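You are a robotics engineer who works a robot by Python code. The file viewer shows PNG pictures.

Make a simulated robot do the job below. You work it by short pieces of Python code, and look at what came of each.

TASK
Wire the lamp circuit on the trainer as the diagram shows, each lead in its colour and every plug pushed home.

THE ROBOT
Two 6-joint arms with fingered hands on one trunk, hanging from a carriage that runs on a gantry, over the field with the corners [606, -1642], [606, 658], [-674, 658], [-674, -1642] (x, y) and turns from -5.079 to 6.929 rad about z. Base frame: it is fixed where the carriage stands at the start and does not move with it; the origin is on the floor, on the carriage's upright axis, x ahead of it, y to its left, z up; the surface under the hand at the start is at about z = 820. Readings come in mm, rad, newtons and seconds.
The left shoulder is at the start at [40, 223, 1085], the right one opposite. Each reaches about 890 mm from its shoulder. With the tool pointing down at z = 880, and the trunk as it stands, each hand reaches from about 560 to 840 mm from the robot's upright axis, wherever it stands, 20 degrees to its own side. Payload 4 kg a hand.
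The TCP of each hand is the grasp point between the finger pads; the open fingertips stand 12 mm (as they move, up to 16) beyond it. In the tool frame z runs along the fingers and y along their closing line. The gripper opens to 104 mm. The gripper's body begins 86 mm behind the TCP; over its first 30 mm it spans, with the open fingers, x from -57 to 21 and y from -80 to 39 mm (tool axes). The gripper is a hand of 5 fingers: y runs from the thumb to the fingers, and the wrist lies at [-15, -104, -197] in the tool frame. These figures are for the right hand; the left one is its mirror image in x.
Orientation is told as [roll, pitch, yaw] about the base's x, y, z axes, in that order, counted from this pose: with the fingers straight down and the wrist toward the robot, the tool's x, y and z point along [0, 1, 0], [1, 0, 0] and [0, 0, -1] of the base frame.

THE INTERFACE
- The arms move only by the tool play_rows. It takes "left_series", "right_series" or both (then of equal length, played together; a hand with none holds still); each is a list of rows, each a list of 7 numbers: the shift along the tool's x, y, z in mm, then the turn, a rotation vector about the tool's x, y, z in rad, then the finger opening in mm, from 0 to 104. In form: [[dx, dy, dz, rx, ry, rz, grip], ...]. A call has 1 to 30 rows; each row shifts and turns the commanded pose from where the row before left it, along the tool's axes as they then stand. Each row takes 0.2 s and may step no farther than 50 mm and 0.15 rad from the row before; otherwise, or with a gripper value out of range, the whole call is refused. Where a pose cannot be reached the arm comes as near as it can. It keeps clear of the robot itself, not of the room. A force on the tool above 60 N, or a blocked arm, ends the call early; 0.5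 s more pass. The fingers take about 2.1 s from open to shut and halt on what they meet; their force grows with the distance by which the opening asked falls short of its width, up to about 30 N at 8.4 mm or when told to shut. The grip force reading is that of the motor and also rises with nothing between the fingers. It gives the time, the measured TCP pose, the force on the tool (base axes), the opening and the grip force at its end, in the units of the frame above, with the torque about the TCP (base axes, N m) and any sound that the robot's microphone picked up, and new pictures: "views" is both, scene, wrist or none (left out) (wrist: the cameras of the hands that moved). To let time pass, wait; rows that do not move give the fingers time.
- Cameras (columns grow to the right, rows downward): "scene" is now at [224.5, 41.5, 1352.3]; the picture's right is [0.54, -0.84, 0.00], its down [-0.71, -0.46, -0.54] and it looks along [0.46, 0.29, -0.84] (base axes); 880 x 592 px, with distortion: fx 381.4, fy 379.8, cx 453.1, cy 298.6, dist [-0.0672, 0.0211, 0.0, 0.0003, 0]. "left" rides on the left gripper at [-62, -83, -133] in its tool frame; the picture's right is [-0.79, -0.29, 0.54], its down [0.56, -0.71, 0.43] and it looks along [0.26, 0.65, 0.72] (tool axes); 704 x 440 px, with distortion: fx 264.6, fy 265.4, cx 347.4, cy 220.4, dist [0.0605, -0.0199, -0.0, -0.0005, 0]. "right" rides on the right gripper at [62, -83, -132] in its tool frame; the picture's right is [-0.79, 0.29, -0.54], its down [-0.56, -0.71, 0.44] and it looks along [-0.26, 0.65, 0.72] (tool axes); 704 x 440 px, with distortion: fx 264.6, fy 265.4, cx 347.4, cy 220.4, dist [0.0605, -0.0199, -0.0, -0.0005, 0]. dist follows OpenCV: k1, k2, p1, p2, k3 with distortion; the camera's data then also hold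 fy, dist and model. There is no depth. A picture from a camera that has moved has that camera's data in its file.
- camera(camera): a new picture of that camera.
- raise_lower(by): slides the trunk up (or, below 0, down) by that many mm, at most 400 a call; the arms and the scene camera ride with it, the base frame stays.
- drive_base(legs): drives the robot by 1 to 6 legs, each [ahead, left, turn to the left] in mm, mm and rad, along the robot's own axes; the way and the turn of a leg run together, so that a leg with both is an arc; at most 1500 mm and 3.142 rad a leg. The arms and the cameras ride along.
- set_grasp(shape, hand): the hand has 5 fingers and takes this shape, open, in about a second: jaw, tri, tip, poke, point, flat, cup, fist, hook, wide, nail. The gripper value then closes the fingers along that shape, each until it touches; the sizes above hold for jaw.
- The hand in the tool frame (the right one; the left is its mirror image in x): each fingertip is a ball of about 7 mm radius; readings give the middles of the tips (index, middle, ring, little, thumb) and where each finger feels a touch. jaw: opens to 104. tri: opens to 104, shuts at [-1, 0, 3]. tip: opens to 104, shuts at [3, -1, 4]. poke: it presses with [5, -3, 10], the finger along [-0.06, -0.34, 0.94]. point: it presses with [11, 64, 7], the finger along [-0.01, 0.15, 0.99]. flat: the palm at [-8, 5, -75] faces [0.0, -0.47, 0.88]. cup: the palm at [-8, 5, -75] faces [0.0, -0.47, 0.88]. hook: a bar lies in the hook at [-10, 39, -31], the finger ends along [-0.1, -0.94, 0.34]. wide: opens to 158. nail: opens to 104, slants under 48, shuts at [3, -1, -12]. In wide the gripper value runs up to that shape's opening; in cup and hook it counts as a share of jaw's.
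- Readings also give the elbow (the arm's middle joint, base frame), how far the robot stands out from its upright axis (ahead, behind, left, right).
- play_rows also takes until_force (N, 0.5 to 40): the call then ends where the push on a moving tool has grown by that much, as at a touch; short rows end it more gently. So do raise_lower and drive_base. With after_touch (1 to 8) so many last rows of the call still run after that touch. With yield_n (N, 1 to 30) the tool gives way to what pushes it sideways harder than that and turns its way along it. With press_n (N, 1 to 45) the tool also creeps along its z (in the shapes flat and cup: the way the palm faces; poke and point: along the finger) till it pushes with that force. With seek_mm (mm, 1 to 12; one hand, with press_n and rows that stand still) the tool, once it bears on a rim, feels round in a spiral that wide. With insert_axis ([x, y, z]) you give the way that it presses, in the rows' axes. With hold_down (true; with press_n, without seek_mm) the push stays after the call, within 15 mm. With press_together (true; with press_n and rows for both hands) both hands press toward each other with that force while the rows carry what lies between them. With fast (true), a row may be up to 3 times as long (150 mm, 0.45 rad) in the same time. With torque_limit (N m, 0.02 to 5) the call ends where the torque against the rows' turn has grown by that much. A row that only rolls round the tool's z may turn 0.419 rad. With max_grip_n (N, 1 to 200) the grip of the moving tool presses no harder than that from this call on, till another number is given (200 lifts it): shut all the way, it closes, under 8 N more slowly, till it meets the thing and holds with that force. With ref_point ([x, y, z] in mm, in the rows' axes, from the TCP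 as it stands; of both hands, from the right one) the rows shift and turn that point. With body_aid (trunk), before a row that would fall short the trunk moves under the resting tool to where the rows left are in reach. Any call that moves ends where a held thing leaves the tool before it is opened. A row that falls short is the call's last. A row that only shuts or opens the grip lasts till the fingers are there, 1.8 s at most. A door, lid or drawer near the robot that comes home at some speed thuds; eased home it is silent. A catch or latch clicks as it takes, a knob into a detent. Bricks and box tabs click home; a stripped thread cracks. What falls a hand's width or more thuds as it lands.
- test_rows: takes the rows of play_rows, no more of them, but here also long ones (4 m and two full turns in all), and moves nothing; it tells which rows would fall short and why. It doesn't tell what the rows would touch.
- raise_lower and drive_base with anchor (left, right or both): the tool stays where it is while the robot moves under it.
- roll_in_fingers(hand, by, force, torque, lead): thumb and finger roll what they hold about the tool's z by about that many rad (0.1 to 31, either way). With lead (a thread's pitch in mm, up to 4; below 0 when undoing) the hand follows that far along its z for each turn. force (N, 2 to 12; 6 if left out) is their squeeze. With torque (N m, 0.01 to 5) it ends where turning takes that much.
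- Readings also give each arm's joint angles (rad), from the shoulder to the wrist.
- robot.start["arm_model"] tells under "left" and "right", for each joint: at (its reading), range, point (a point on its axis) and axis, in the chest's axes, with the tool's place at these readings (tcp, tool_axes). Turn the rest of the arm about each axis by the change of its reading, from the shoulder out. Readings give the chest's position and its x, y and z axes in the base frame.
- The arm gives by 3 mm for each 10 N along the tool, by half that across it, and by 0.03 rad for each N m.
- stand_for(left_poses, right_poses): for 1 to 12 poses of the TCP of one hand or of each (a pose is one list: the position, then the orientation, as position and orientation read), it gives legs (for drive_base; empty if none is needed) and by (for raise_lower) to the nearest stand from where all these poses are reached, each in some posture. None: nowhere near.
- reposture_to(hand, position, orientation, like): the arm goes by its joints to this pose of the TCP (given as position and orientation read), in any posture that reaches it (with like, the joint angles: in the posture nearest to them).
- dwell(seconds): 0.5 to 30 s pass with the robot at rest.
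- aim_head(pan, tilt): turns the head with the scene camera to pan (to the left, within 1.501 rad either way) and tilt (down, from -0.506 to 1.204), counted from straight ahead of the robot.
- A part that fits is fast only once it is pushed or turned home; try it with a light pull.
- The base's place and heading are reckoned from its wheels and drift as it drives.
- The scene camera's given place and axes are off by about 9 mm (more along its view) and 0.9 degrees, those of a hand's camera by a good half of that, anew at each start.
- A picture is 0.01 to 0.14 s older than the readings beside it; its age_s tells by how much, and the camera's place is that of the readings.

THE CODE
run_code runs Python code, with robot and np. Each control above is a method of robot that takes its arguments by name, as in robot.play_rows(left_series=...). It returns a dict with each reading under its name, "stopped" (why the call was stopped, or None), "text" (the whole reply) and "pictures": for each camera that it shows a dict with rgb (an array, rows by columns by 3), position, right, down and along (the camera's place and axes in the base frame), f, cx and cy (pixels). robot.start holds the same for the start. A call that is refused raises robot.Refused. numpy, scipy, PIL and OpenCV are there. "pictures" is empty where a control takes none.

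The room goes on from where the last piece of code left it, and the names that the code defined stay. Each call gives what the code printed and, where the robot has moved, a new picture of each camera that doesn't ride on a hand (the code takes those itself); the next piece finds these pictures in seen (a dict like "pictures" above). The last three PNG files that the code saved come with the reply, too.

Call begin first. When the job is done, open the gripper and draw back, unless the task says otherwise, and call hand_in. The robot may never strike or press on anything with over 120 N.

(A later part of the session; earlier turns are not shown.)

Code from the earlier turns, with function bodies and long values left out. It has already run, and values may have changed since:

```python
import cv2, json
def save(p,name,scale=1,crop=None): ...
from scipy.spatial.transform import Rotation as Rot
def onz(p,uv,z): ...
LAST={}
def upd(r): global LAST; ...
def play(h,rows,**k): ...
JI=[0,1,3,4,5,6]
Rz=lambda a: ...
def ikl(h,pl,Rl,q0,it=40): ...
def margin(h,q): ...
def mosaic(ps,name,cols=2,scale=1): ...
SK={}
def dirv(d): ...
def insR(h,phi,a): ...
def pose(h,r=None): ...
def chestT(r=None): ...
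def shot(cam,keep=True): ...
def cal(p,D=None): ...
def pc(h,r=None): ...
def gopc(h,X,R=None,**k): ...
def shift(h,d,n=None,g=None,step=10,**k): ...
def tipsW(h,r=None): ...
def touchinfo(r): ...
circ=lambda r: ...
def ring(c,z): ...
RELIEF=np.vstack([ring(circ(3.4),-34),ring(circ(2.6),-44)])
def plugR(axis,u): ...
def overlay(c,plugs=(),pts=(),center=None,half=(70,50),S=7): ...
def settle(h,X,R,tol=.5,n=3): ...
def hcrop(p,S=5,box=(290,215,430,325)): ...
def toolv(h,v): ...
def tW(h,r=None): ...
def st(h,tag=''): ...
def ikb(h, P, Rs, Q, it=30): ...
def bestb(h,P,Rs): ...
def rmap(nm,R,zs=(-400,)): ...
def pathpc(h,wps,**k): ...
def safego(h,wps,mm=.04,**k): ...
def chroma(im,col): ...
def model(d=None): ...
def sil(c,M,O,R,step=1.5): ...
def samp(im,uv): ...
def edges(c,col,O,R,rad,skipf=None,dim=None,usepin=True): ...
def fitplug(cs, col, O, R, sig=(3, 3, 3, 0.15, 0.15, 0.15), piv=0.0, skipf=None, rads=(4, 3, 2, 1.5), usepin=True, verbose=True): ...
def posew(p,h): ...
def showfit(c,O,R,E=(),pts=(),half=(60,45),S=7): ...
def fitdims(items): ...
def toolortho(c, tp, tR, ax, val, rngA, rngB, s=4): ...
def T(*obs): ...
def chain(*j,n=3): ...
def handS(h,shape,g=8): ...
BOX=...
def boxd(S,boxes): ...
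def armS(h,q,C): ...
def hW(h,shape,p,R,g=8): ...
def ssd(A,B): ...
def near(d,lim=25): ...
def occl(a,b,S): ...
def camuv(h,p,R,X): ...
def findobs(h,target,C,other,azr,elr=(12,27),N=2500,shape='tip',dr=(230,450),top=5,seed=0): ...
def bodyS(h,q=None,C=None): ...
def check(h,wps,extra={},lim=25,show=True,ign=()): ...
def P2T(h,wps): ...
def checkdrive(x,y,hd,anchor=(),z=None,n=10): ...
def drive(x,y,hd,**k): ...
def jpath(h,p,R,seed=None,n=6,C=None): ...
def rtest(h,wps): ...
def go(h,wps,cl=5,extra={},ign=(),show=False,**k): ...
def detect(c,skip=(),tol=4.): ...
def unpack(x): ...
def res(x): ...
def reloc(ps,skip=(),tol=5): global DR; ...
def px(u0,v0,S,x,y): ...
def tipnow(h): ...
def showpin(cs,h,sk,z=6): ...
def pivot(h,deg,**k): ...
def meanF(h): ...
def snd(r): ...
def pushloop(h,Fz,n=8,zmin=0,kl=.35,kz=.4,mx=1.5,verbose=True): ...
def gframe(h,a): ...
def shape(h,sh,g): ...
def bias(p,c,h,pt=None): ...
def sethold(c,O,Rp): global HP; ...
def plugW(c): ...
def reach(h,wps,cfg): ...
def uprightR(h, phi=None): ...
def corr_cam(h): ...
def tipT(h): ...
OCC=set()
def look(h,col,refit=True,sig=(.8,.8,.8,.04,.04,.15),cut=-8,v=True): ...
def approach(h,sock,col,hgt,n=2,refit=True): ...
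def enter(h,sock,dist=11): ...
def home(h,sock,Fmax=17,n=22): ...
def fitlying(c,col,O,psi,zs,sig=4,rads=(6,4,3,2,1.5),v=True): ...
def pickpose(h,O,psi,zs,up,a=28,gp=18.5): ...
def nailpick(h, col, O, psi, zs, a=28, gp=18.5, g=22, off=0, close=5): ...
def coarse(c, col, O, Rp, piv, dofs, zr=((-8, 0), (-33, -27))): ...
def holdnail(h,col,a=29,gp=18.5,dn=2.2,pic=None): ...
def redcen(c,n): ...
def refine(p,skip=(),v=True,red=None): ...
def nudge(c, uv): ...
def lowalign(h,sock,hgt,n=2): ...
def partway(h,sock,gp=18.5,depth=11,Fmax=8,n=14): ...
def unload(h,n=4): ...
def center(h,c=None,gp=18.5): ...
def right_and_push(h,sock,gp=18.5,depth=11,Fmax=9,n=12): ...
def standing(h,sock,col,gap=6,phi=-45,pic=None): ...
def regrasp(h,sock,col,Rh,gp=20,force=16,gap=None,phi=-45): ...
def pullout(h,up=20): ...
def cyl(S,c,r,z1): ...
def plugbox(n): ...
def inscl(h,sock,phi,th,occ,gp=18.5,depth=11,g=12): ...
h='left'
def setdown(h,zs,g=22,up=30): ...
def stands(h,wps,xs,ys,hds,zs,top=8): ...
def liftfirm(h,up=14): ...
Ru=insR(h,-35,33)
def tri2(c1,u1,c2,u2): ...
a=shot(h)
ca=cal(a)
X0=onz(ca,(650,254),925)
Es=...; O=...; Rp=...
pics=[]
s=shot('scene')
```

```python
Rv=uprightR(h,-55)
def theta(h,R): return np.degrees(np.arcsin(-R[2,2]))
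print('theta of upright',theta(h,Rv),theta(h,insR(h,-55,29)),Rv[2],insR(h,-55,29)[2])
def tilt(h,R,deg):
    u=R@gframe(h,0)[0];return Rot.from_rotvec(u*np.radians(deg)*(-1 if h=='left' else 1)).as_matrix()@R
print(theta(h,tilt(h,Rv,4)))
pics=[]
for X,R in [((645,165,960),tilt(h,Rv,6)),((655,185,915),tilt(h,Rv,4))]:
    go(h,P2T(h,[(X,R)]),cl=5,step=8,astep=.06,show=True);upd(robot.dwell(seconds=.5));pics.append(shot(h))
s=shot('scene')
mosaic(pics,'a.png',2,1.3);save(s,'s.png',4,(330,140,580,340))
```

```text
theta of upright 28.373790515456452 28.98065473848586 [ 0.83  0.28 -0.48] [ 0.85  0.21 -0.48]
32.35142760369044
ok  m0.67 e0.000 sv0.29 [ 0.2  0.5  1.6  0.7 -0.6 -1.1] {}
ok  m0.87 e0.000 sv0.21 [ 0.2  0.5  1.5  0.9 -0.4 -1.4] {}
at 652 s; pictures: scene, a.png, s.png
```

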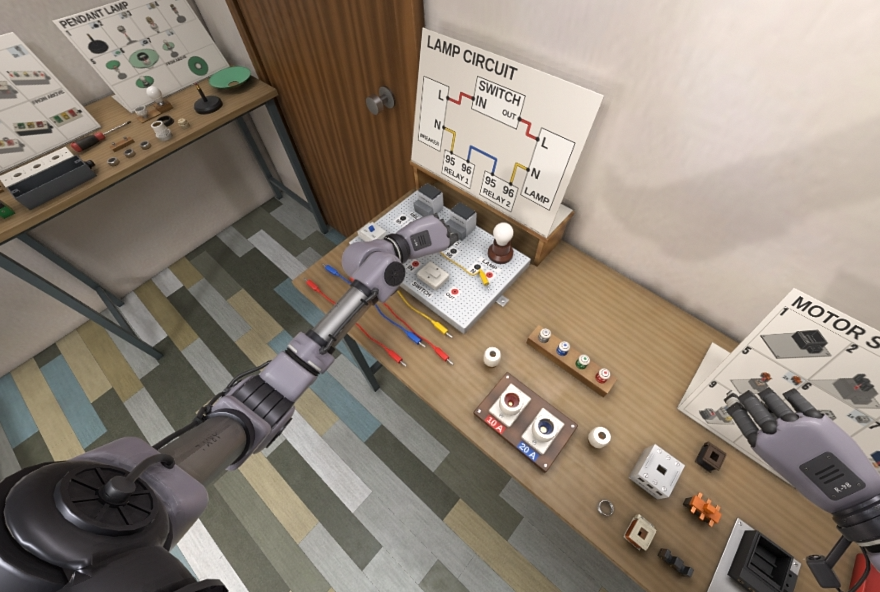

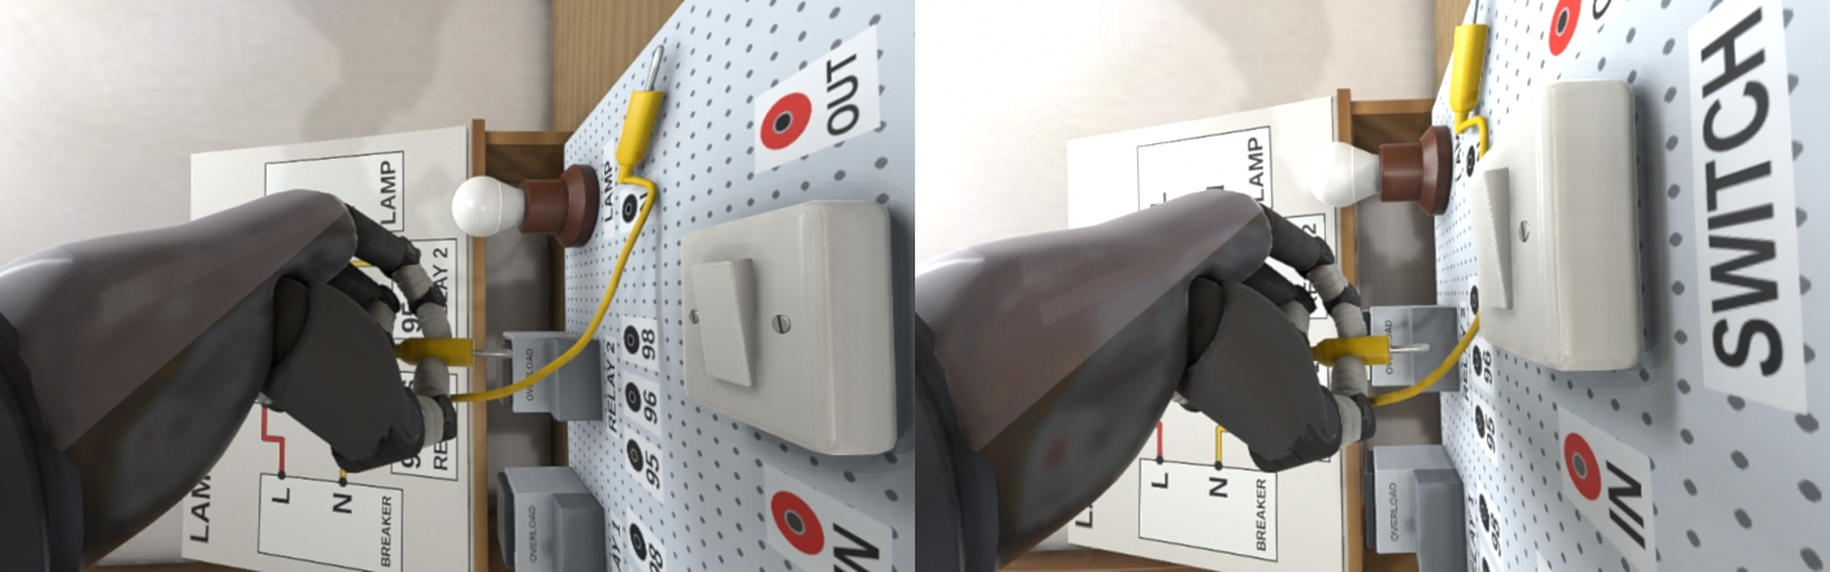

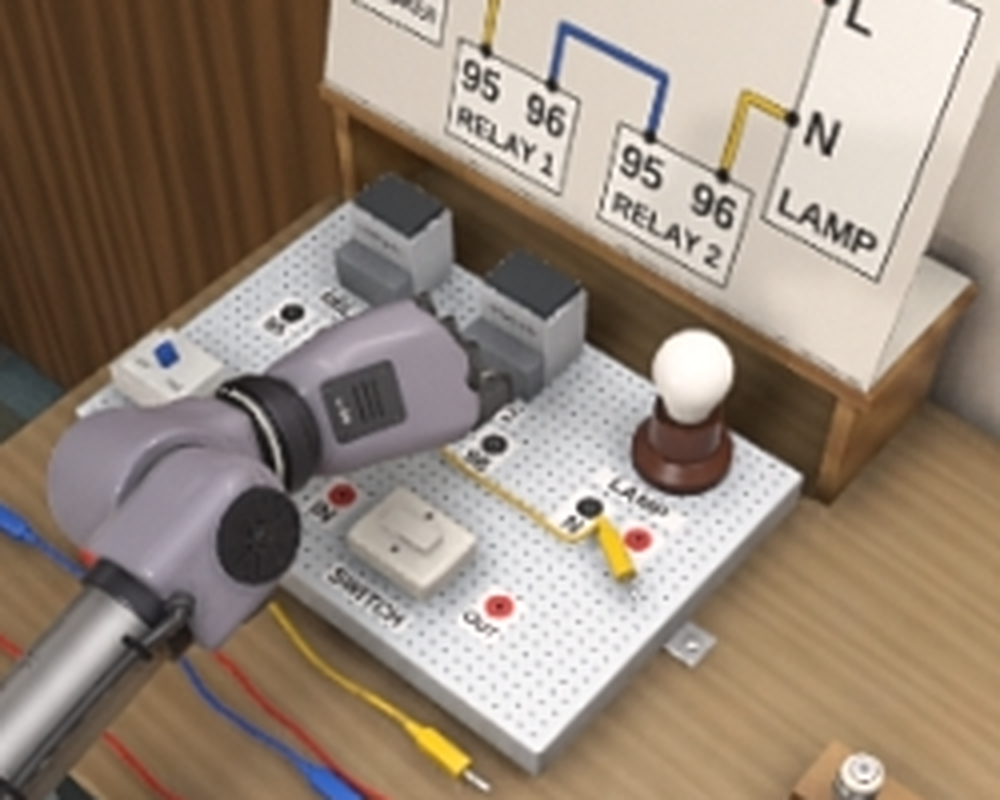

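```python
sock='R2_96'
Rv=tilt(h,uprightR(h,-65),2);tT=tipT(h)
def tipgo(h,X,R,cl=4,**k):
    return go(h,[(np.array(X,float)-R@tipT(h),R)],cl=cl,**k)
tipgo(h,SK[sock]+[-10,0,35],Rv,step=6,astep=.05,show=True)
tipgo(h,SK[sock]+[0,0,22],Rv,step=5,show=True)
upd(robot.dwell(seconds=.5));a=shot(h);c=refine(a,OCC);O,Rp=plugW(c);print('tip-socket',O+Rp[:,2]*17.8-SK[sock],Rp[:,2])
def ringpts(n,r=8): return [SK[n]+r*dirv(t) for t in range(0,360,90)]+[SK[n]]
save(np.hstack([overlay(c,[(O,Rp)],ringpts(sock),O+[0,0,-20],(70,50),7),cv2.resize(np.asarray(a['rgb']),(1008,630))[:630].repeat(1,0)[np.linspace(0,629,700).astype(int)]]),'a.png')
```

```text
ok  m0.97 e0.000 sv0.20 [ 0.3  0.6  1.3  1.4 -0.6 -1.9] {}
ok  m0.94 e0.000 sv0.19 [ 0.4  0.5  1.2  1.5 -0.6 -2. ] {}
left 3 sockets; shift [ 0.53  0.77 -1.04] [-0.2  0.1  0.5] err 0.02
tip-socket [ 0.52 -0.8  21.72] [-0.03 -0.01 -1.  ]
at 655 s; pictures: scene, a.png
```

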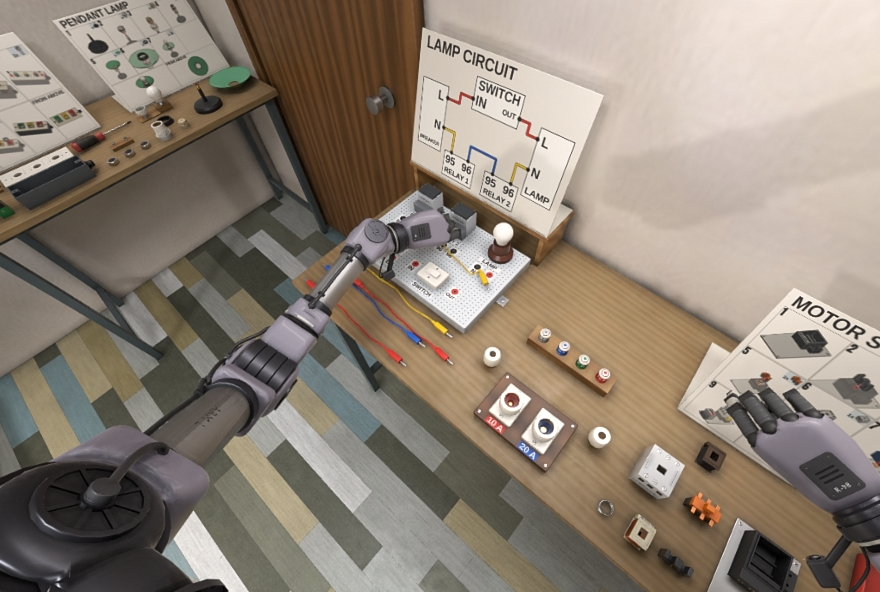

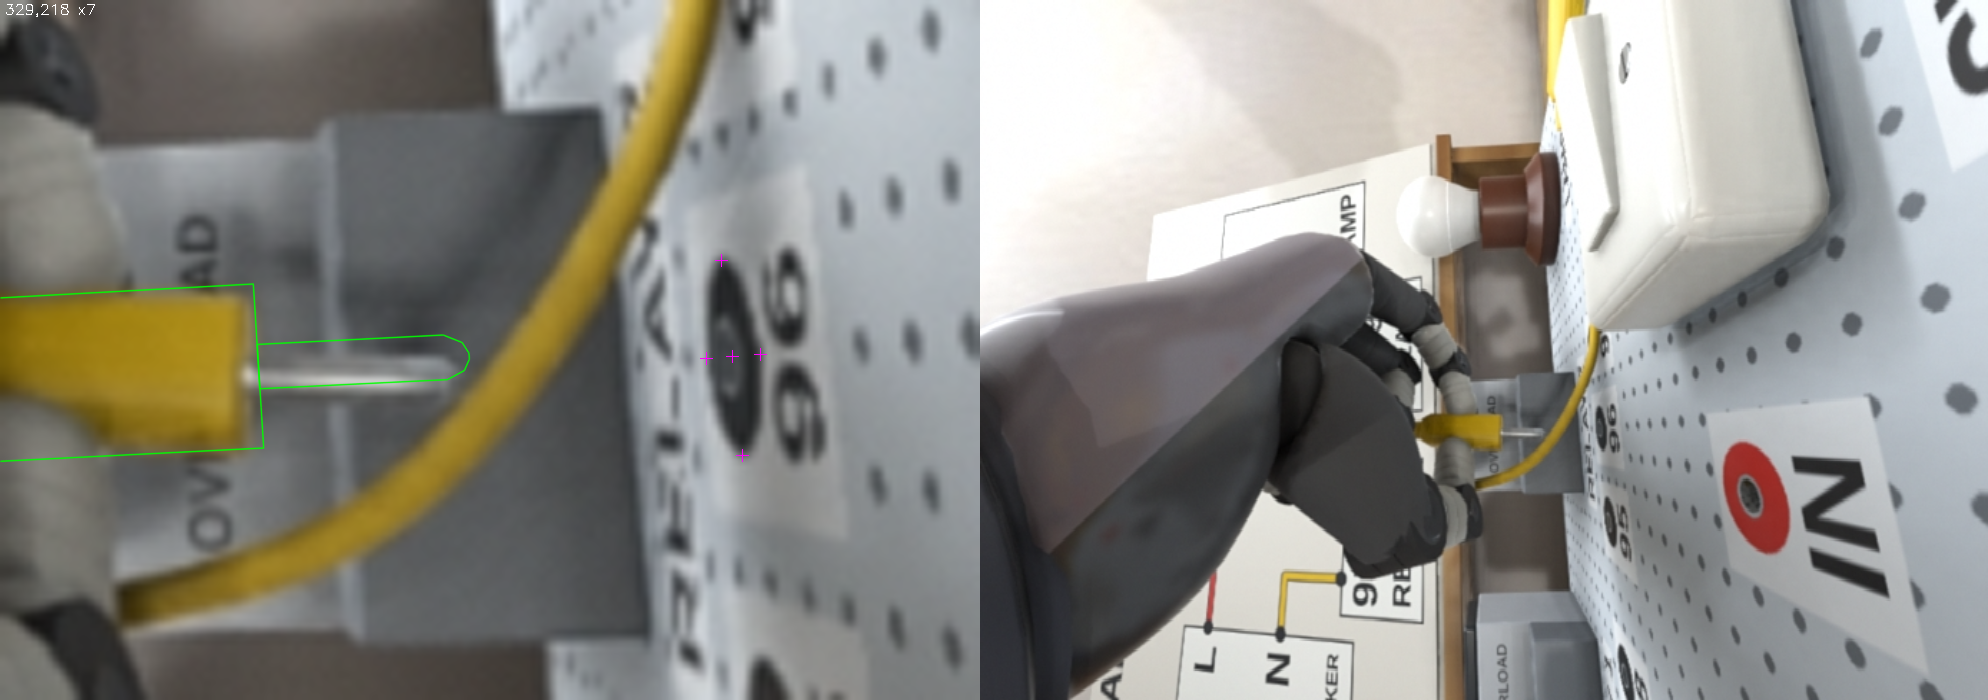

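```python
O2,Rp2,Es=fitplug([c],'y',O,Rp,sig=(.5,.5,1,.15,.03,.1),piv=-18,skipf=lambda X,k:k=='b' and (-27<X[2]<-9 or X[2]<-33),rads=(4,3,2,1.5))
print(O2+Rp2[:,2]*17.8-SK[sock],Rp2[:,2])
save(showfit(c,O2,Rp2,Es[0]),'a.png')
```

```text
fit d [ 0.27 -0.21 -1.07] [ 1.74 -1.92 -0.32] sd [0.19 0.57 0.16] [1.64 0.53 1.91] n [79] med 0.17
[ 1.61  0.4  22.78] [-0.01  0.03 -1.  ]
at 655 s; pictures: a.png
```

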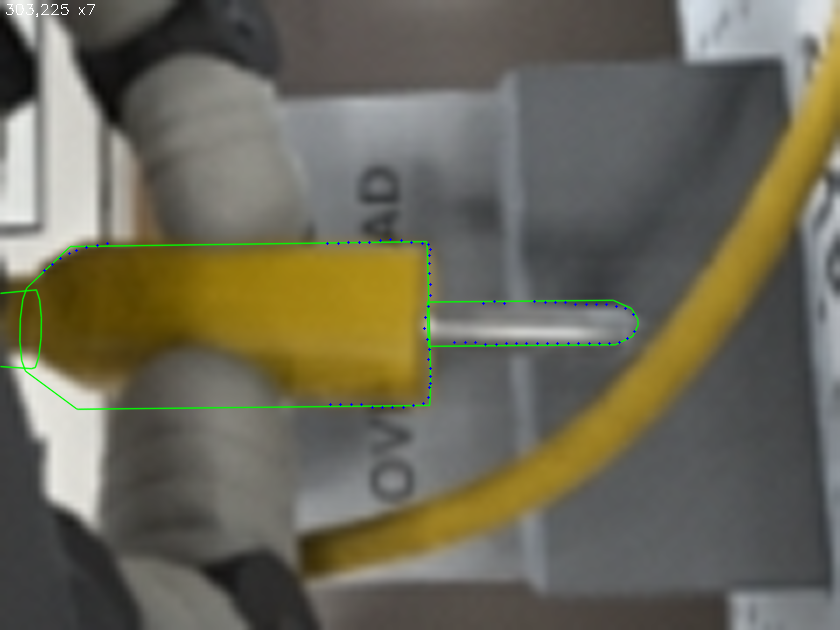

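```python
sethold(c,O2,Rp2)
C=chestT();print(C[0])
out=findobs('right',SK[sock]+[0,0,8],C,bodyS('left'),(255,290),elr=(10,30),N=3000,dr=(200,380))
```

```text
[  18.4  -279.92 1305.4 ]
at 655 s; pictures: none, as the robot has not moved
```

```python
out=findobs('right',SK[sock]+[0,0,8],C,bodyS('left'),(240,290),elr=(8,40),N=5000,dr=(250,520))
p,R=pose(h)
for cfg in [(100,-280,15,1300),(100,-320,25,1250),(140,-330,35,1250),(60,-250,10,1250)]:
    C2=(np.array([cfg[0],cfg[1],cfg[3]],float),Rz(cfg[2]));q,e=ikl(h,C2[1].T@(p-C2[0]),C2[1].T@R,np.array(LAST['left_joint angles']),40)
    print(cfg,'left',e,margin(h,q),q[JI])
    findobs('right',SK[sock]+[0,0,8],C2,bodyS('left',q,C2),(250,290),elr=(8,35),N=3000,dr=(200,420),top=2)
```

```text
d 492 az 260 el 12 m 0.18 cl [ 52. 279.  40.] p [ 636. -138. 1051.] [-87. -30. 145.] [ 0.68 -0.23  1.03  1.64 -1.39 -2.56]
d 492 az 254 el 19 m 0.12 cl [ 60. 230.  38.] p [628. -99. 999.] [ 34. -53.  55.] [ 0.83 -0.28  0.7   1.48 -1.21 -1.28]
d 496 az 269 el 21 m 0.11 cl [ 60. 276.  35.] p [ 714. -111. 1095.] [-83.  -9. 137.] [ 0.97 -0.29  0.79  1.33 -1.27 -2.71]
d 505 az 263 el 19 m 0.15 cl [ 54. 274.  37.] p [ 667. -120. 1077.] [-66. -35. 139.] [ 0.92 -0.25  0.82  1.47 -1.4  -2.25]
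d 504 az 260 el 20 m 0.12 cl [ 69. 269.  37.] p [ 654. -115. 1075.] [-59. -40. 134.] [ 0.85 -0.28  0.95  1.42 -1.38 -2.06]
(100, -280, 15, 1300) left 4.1696875914032734e-05 0.7151352518660239 [ 0.4   0.31  1.35  1.26 -0.73 -1.99]
d 319 az 281 el 20 m 0.11 cl [ 67. 107.  34.] p [621.  23. 987.] [-109.   43.  174.] [ 0.88 -0.3   0.67  1.16 -1.65  2.35]
d 328 az 283 el 24 m 0.14 cl [ 71. 127.  30.] p [ 633.   22. 1039.] [-122.   38.  164.] [ 0.89 -0.27  0.7   1.36 -1.65  2.33]
(100, -320, 25, 1250) left 1.6499499690942747e-06 0.5669943822484731 [ 0.66  0.17  1.14  1.19 -0.9  -2.06]
d 243 az 268 el 16 m 0.1 cl [42. 70. 39.] p [ 730.   91. 1019.] [-93. -22. 134.] [ 0.71 -0.3   1.02  1.54 -0.76 -2.88]
d 264 az 276 el 19 m 0.14 cl [43. 74. 36.] p [ 604.   70. 1001.] [-121.   33.  162.] [ 0.73 -0.26  1.    1.38 -1.49  2.55]
(140, -330, 35, 1250) left 0.00011423870758242557 0.4234873965353958 [ 0.72  0.02  1.05  1.15 -0.99 -2.16]
d 276 az 272 el 10 m 0.25 cl [56. 58. 41.] p [610.  71. 941.] [-76.  -5. 179.] [ 0.66 -0.15  1.18  1.31 -1.6  -2.64]
d 286 az 268 el 22 m 0.19 cl [60. 55. 35.] p [616.  89. 992.] [-70. -11. 171.] [ 0.67 -0.21  1.34  1.19 -1.54 -2.32]
(60, -250, 10, 1250) left 0.0001022794378309755 0.7364722349979818 [ 0.4   0.34  1.48  1.07 -0.72 -1.73]
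d 369 az 261 el 15 m 0.15 cl [ 45. 144.  39.] p [ 690.   -6. 1006.] [-59. -47. 132.] [ 0.75 -0.25  1.04  1.48 -1.21 -2.02]
d 374 az 261 el 16 m 0.15 cl [ 55. 135.  39.] p [682.  -1. 998.] [-48. -48. 129.] [ 0.82 -0.25  0.94  1.43 -1.27 -1.91]
at 655 s; pictures: none, as the robot has not moved
```

```python
def refit(h,col,c,v=True):
    O,Rp=plugW(c)
    O,Rp,Es=fitplug([c],col,O,Rp,sig=(.4,.3,1,.05,.03,.05),piv=-18,skipf=lambda X,k:(k=='b' and (-27<X[2]<-9 or X[2]<-33)) or (k=='p' and (O+Rp@X)[2]<852),rads=(3,2,1.5),verbose=v)
    sethold(c,O,Rp);return O,Rp,Es[0]
def view(c,sock,E=(),half=(60,42),S=7):
    O,Rp=plugW(c);return overlay(c,[(O,Rp)],ringpts(sock),O+[0,0,-5],half,S)
c,O,Rp=lowalign(h,sock,12,n=1)
c,O,Rp=lowalign(h,sock,4,n=2);v1=view(c,sock)
r=shift(h,(0,0,-10),step=.8,until_force=2.5);st(h)
a=shot(h);c=refine(a,OCC,v=False);O,Rp=plugW(c);print('tip-socket',O+Rp[:,2]*17.8-SK[sock])
save(np.hstack([v1,view(c,sock)]),'a.png')
```

```text
tip-socket [ 1.64  0.4  22.77]
tip-socket [ 0.94  0.13 12.27]
tip-socket [ 0.94  0.14 12.27]
tip-socket [-0.88 -0.56  4.41]
tip-socket [-0.8 -0.1  3.6]
 pc [680.09 194.52 880.98] F [ 1.3 -0.5  0. ] g 3.7 17.7 tips [[684.1, 186.9, 881.1], [676.4, 206.2, 882.7]] touch [(0, [683.9, 190.7, 880.3]), (4, [678.9, 202.3, 880.4])] stopped in row 13 (left hand): the force on the tool changed by as much as was asked; the commanded pose now lies on the row's line, as far along as the tool got 
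tip-socket [-0.62  0.07 -4.75]
at 662 s; pictures: scene, a.png
```

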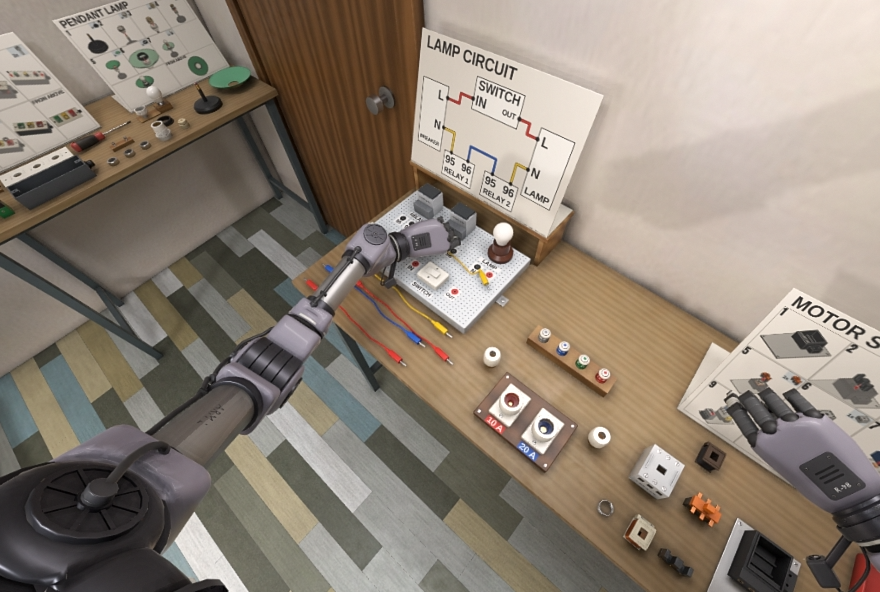

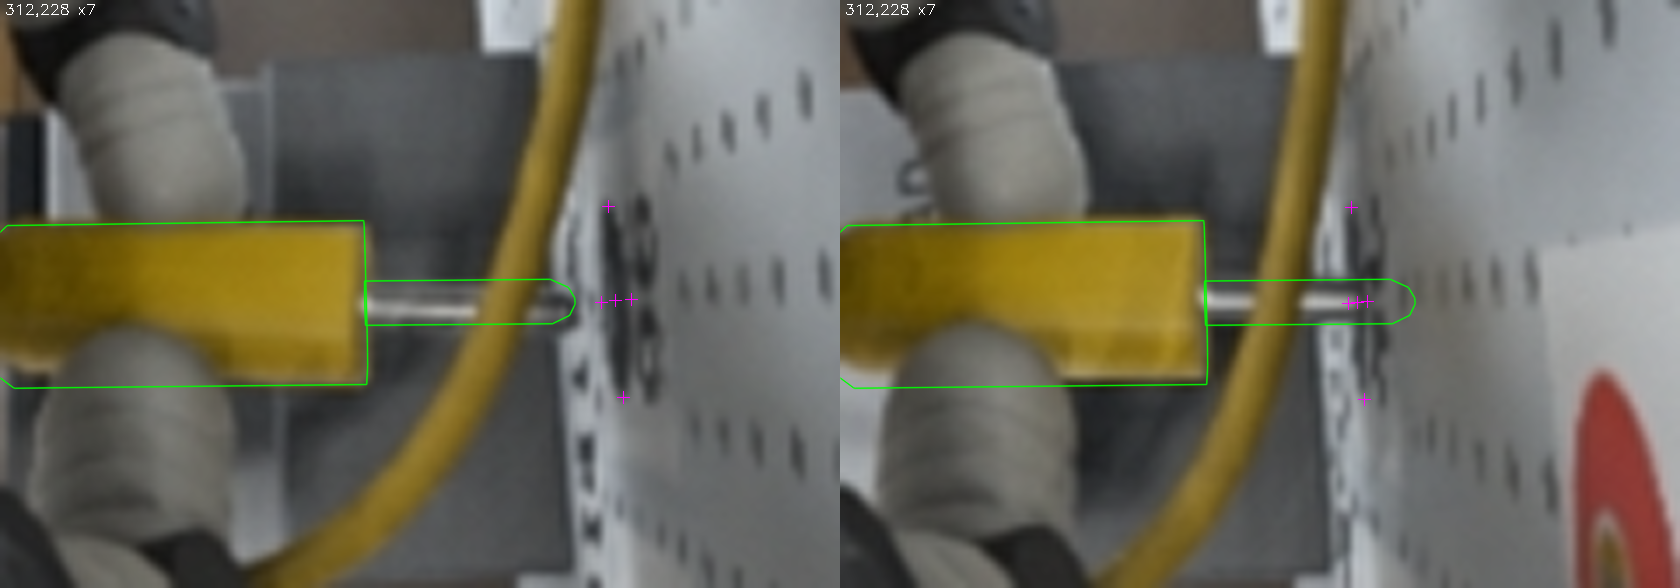

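```python
e=right_and_push(h,sock,gp=17,depth=12,Fmax=9);print(e);st(h)
p,R=pose(h);print(near(boxd(hW(h,'nail',p,R),BOX),25))
a=shot(h);c=refine(a,OCC,v=False);O,Rp=plugW(c);print('tip-socket',O+Rp[:,2]*17.8-SK[sock]);s=shot('scene')
save(np.hstack([view(c,sock),cv2.resize(np.asarray(s['rgb'])[200:298,390:530],None,fx=6,fy=6,interpolation=cv2.INTER_CUBIC)]),'a.png')
```

```text
[ 1.67 -0.93 29.4 ] [ 0.8 -2.4  2.6] 
   [ 2.47 -0.66 28.69] [ 1.8 -3.4  4.7] 
   [ 1.16  0.15 28.35] [ 2.7 -3.6  5.2] 
   [ 0.76  0.87 24.24] [ 3.4 -2.9  3.9] 
   [-0.04  0.25 24.34] [ 2.8 -1.8  5.7] 
   [ 0.56 -0.65 23.94] [ 1.8 -2.1  9.6] 
   [ 0.06  0.35 23.14] [ 2.7 -3.1  6.8] 
0.33739760478090375
 pc [681.47 196.12 873.61] F [ 2.66 -3.06  6.84] g 2.3 30.4 tips [[686.2, 189.0, 873.7], [678.9, 207.4, 875.7]] touch [(0, [685.9, 192.5, 871.7]), (4, [681.2, 202.4, 875.0])]  
{'board': 4, 'rocker': 17, 'table': 18, 'sw': 19, 'r2a': 19}
tip-socket [ -1.37   0.73 -12.82]
at 671 s; pictures: scene, a.png
```

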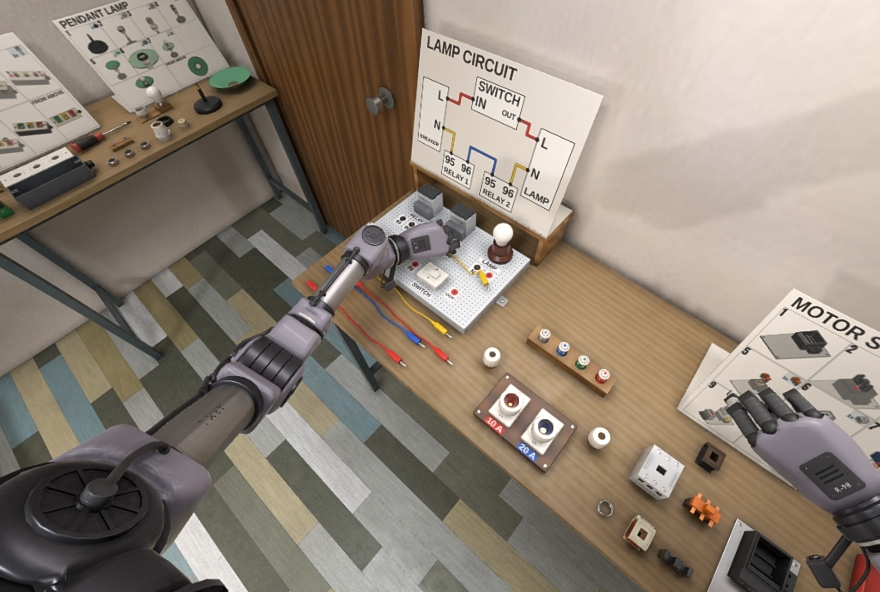

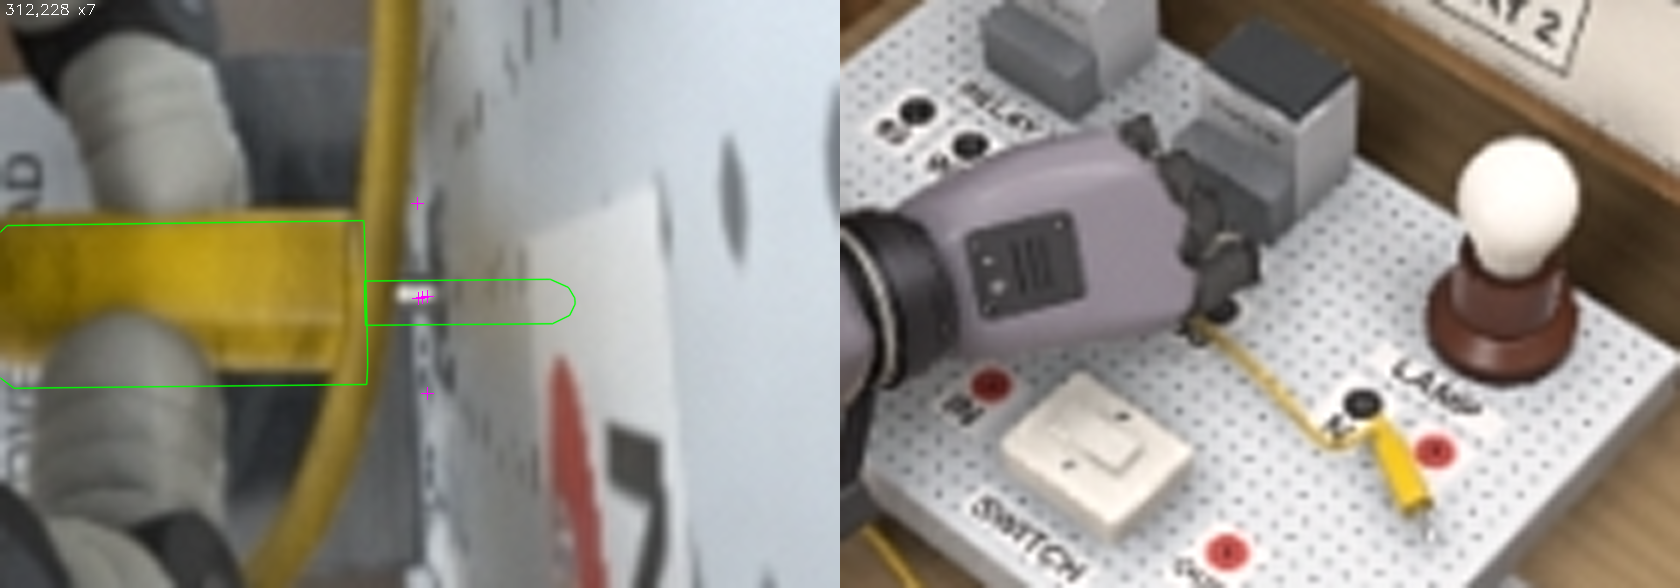

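```python
print(RELIEF[:,2].min(),RELIEF[:,2].max(),np.abs(RELIEF[RELIEF[:,2]>-36][:,0]).max(),np.abs(RELIEF[:,0][RELIEF[:,2]<-42]).max())
print(unload(h));cen=center(h,gp=17);off=(pc(h)-cen);print('pc-center',off,cen-SK[sock])
play(h,[[0,0,0,0,0,0,0]]*2,max_grip_n=8)
play(h,[[0,0,0,0,0,0,19]]*4);st(h,'open')
R=tilt(h,pose(h)[1],5)
X=np.r_[(SK[sock]+off)[:2],SK[sock][2]+6+34+7]
gopc(h,X,R,step=4);upd(robot.dwell(seconds=.5));st(h,'up')
a=shot(h);c=refine(a,OCC|{sock},v=False)
Os=SK[sock]+[0,0,6];Rs=plugR((0,0,-1),dirv(-65))
save(np.hstack([overlay(c,[(Os,Rs)],ringpts(sock),Os+[0,0,20],(70,45),7),cv2.resize(np.asarray(a['rgb']),(1008,630))]),'a.png')
```

```text
-44.0 -34.0 3.4 2.6
[ 0.34  0.98 -0.33]
pc-center [ 0.19 -2.33  0.16] [-0.13 -1.06 22.87]
open pc [680.29 194.9  874.03] F [0.02 0.27 0.51] g 20.0 0.0 tips [[688.9, 179.9, 875.4], [672.9, 209.8, 872.3]] touch None  
up pc [681.86 195.74 897.41] F [-0.21  0.23  0.16] g 19.9 0.0 tips [[690.6, 180.8, 898.6], [674.4, 210.6, 895.8]] touch None
at 681 s; pictures: scene, a.png
```

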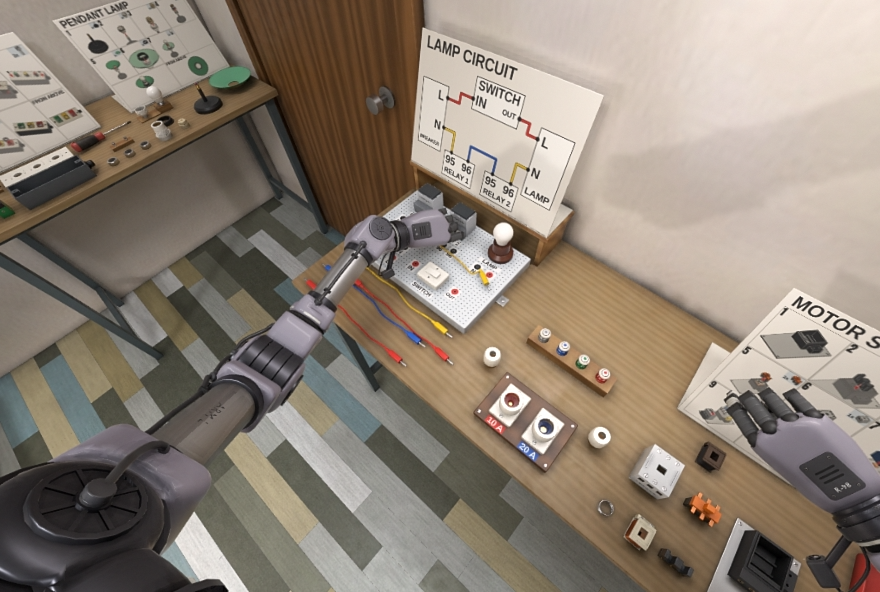

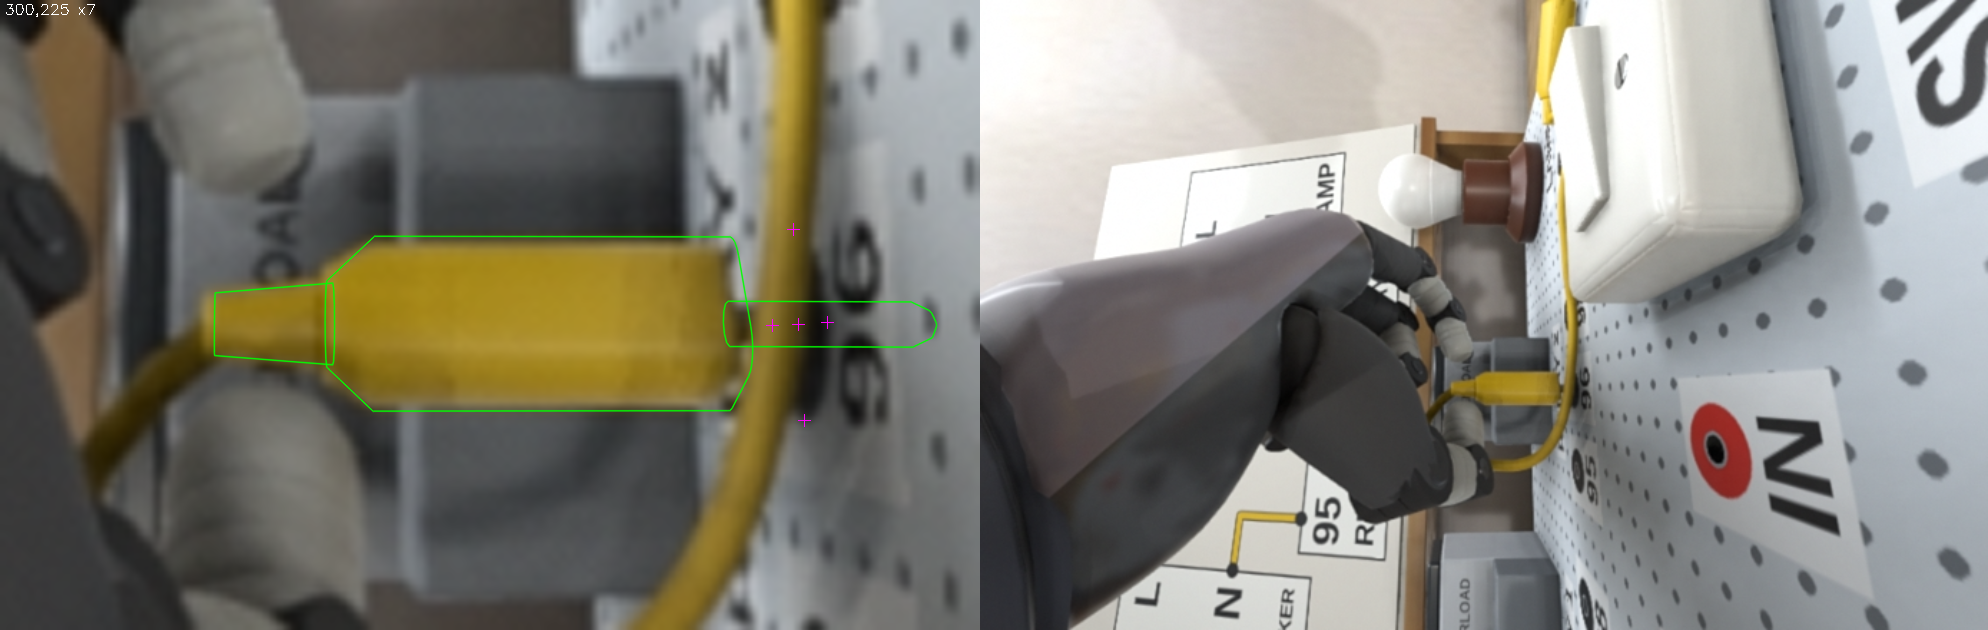

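```python
R=tilt(h,pose(h)[1],20);print(theta(h,R))
go(h,P2T(h,[(X+[0,0,1],R)]),cl=5,astep=.05,show=True);upd(robot.dwell(seconds=.5));st(h,'up')
a=shot(h);c=refine(a,OCC|{sock},v=True)
Os=SK[sock]+[0,0,7];Rs=plugR((0,0,-1),dirv(-65))
save(np.hstack([overlay(c,[(Os,Rs)],ringpts(sock),Os+[0,0,20],(70,45),7),cv2.resize(np.asarray(a['rgb']),(1008,630))]),'a.png')
```

```text
55.21466067785872
ok  m0.92 e0.000 sv0.25 [ 0.6  0.5  1.   1.2 -0.9 -1.6] {}
up pc [681.65 197.08 898.29] F [-0.13 -0.27  0.12] g 19.9 0.0 tips [[690.3, 182.1, 899.0], [674.0, 211.9, 896.9]] touch None  
left 6 sockets; shift [1.12 0.84 0.23] [-1.8  0.6  1.5] err 0.67
at 683 s; pictures: scene, a.png
```

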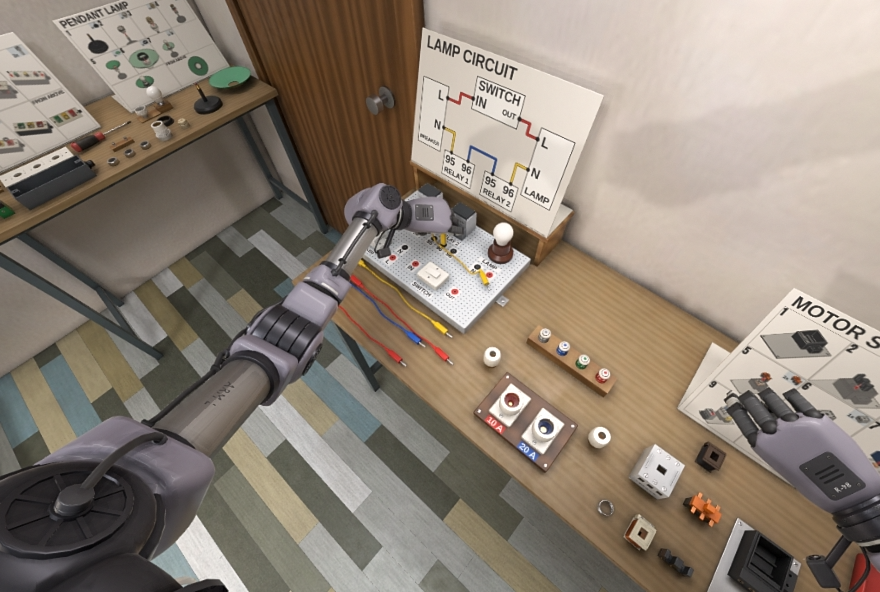

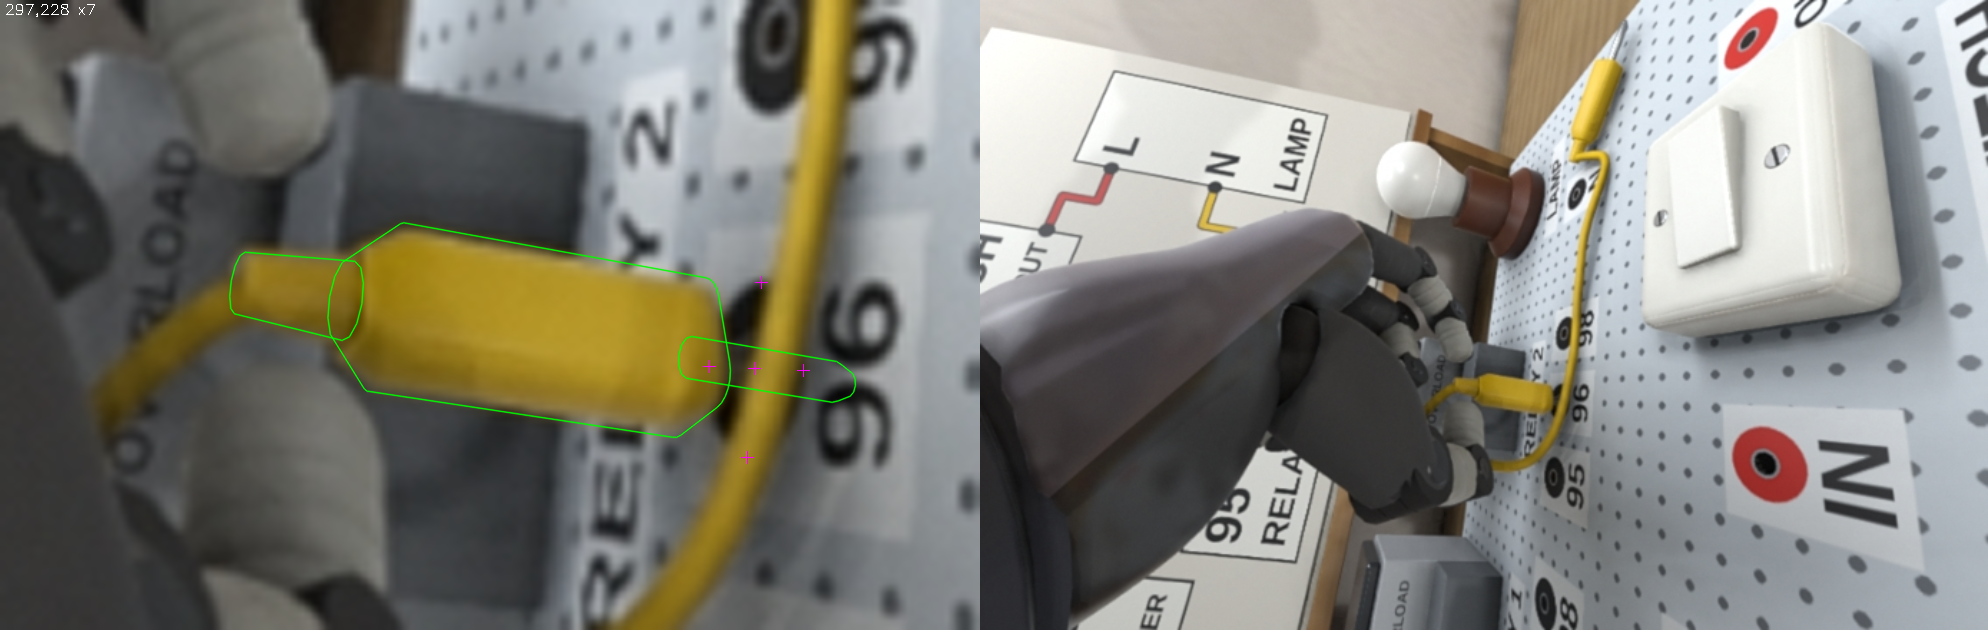

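```python
play(h,[[0,0,0,0,0,0,0]]*5,max_grip_n=6);st(h,'closed');print(unload(h,2))
play(h,[[0,0,0,0,0,0,0]]*2,max_grip_n=20);st(h,'firm')
a0=shot(h)
def seat(h,Fmax=17,n=14,zmin=884):
    F=meanF(h);heard=[];top=0
    for i in range(n):
        d=np.r_[np.clip(.3*F[:2],-1.2,1.2),-np.clip(.45*(Fmax+1-F[2]),0,2.2)]
        r=shift(h,d,n=2);s_=snd(r);F=meanF(h);s_+=snd(LAST);heard+=s_
        print('  %d'%i,pc(h).round(1),'F',F.round(1),'g',LAST[h+'_grip_width'],LAST[h+'_finger_force'],tipsW(h)[[0,4],2].round(1),s_ or '',r['stopped'] or '')
        top+=F[2]>Fmax-2.5
        if r['stopped'] or (heard and top>=1) or top>=3 or pc(h)[2]<zmin:break
    return heard
seat(h,16,zmin=882)
a=shot(h);c=refine(a,OCC|{sock},v=True);Os=SK[sock]
save(np.hstack([overlay(refine(a0,OCC|{sock},v=False),[],ringpts(sock),Os+[0,0,20],(70,45),7),overlay(c,[(Os,Rs)],ringpts(sock),Os+[0,0,20],(70,45),7)]),'a.png')
```

```text
closed pc [681.35 197.58 899.29] F [-0.1  -0.39  0.63] g 0.0 2.7 tips [[682.9, 191.9, 898.7], [677.7, 206.9, 899.1]] touch [(0, [683.4, 195.8, 891.1]), (4, [681.5, 204.8, 892.0])]  
[ 0.63 -0.41  0.94]
firm pc [681.35 197.38 899.09] F [ 0.42 -0.3   0.82] g 0.0 8.4 tips [[682.9, 191.7, 898.5], [678.1, 206.4, 900.1]] touch [(0, [682.4, 196.0, 891.8])]  
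  0 [681.7 197.2 898.9] F [ 0.2 -0.9  2.1] g 0.0 17.5 [898.1 899.9]  
  1 [682.5 195.9 897. ] F [ 1.2 -2.5  4.3] g 0.0 19.7 [896.4 898.7]  
  2 [683.6 193.8 895.7] F [ 0.5 -3.   5.7] g 0.0 19.9 [897.1 899.2]  
  3 [684.  193.9 893.7] F [-0.2 -3.6  6.4] g 0.0 19.9 [893.8 897.7]  
  4 [682.9 194.1 893.5] F [-0.6 -3.4  9.2] g 0.0 20.0 [894.5 897.4]  
  5 [684.6 192.  892.8] F [-0.5 -3.6 12.9] g 0.0 20.4 [893.8 897.3]  
  6 [684.9 191.7 892.4] F [-1.  -2.9 14.3] g 0.0 20.1 [893.4 896.9]  
  7 [684.3 191.8 892. ] F [-0.8 -2.2 15.6] g 0.0 19.7 [893.  896.5]  
  8 [684.8 190.6 891.9] F [-0.6 -1.5 15.6] g 0.0 20.1 [892.9 896.6]  
left 6 sockets; shift [0.76 1.1  0.84] [-2.2 -0.4  2.2] err 0.1
at 699 s; pictures: scene, a.png
```

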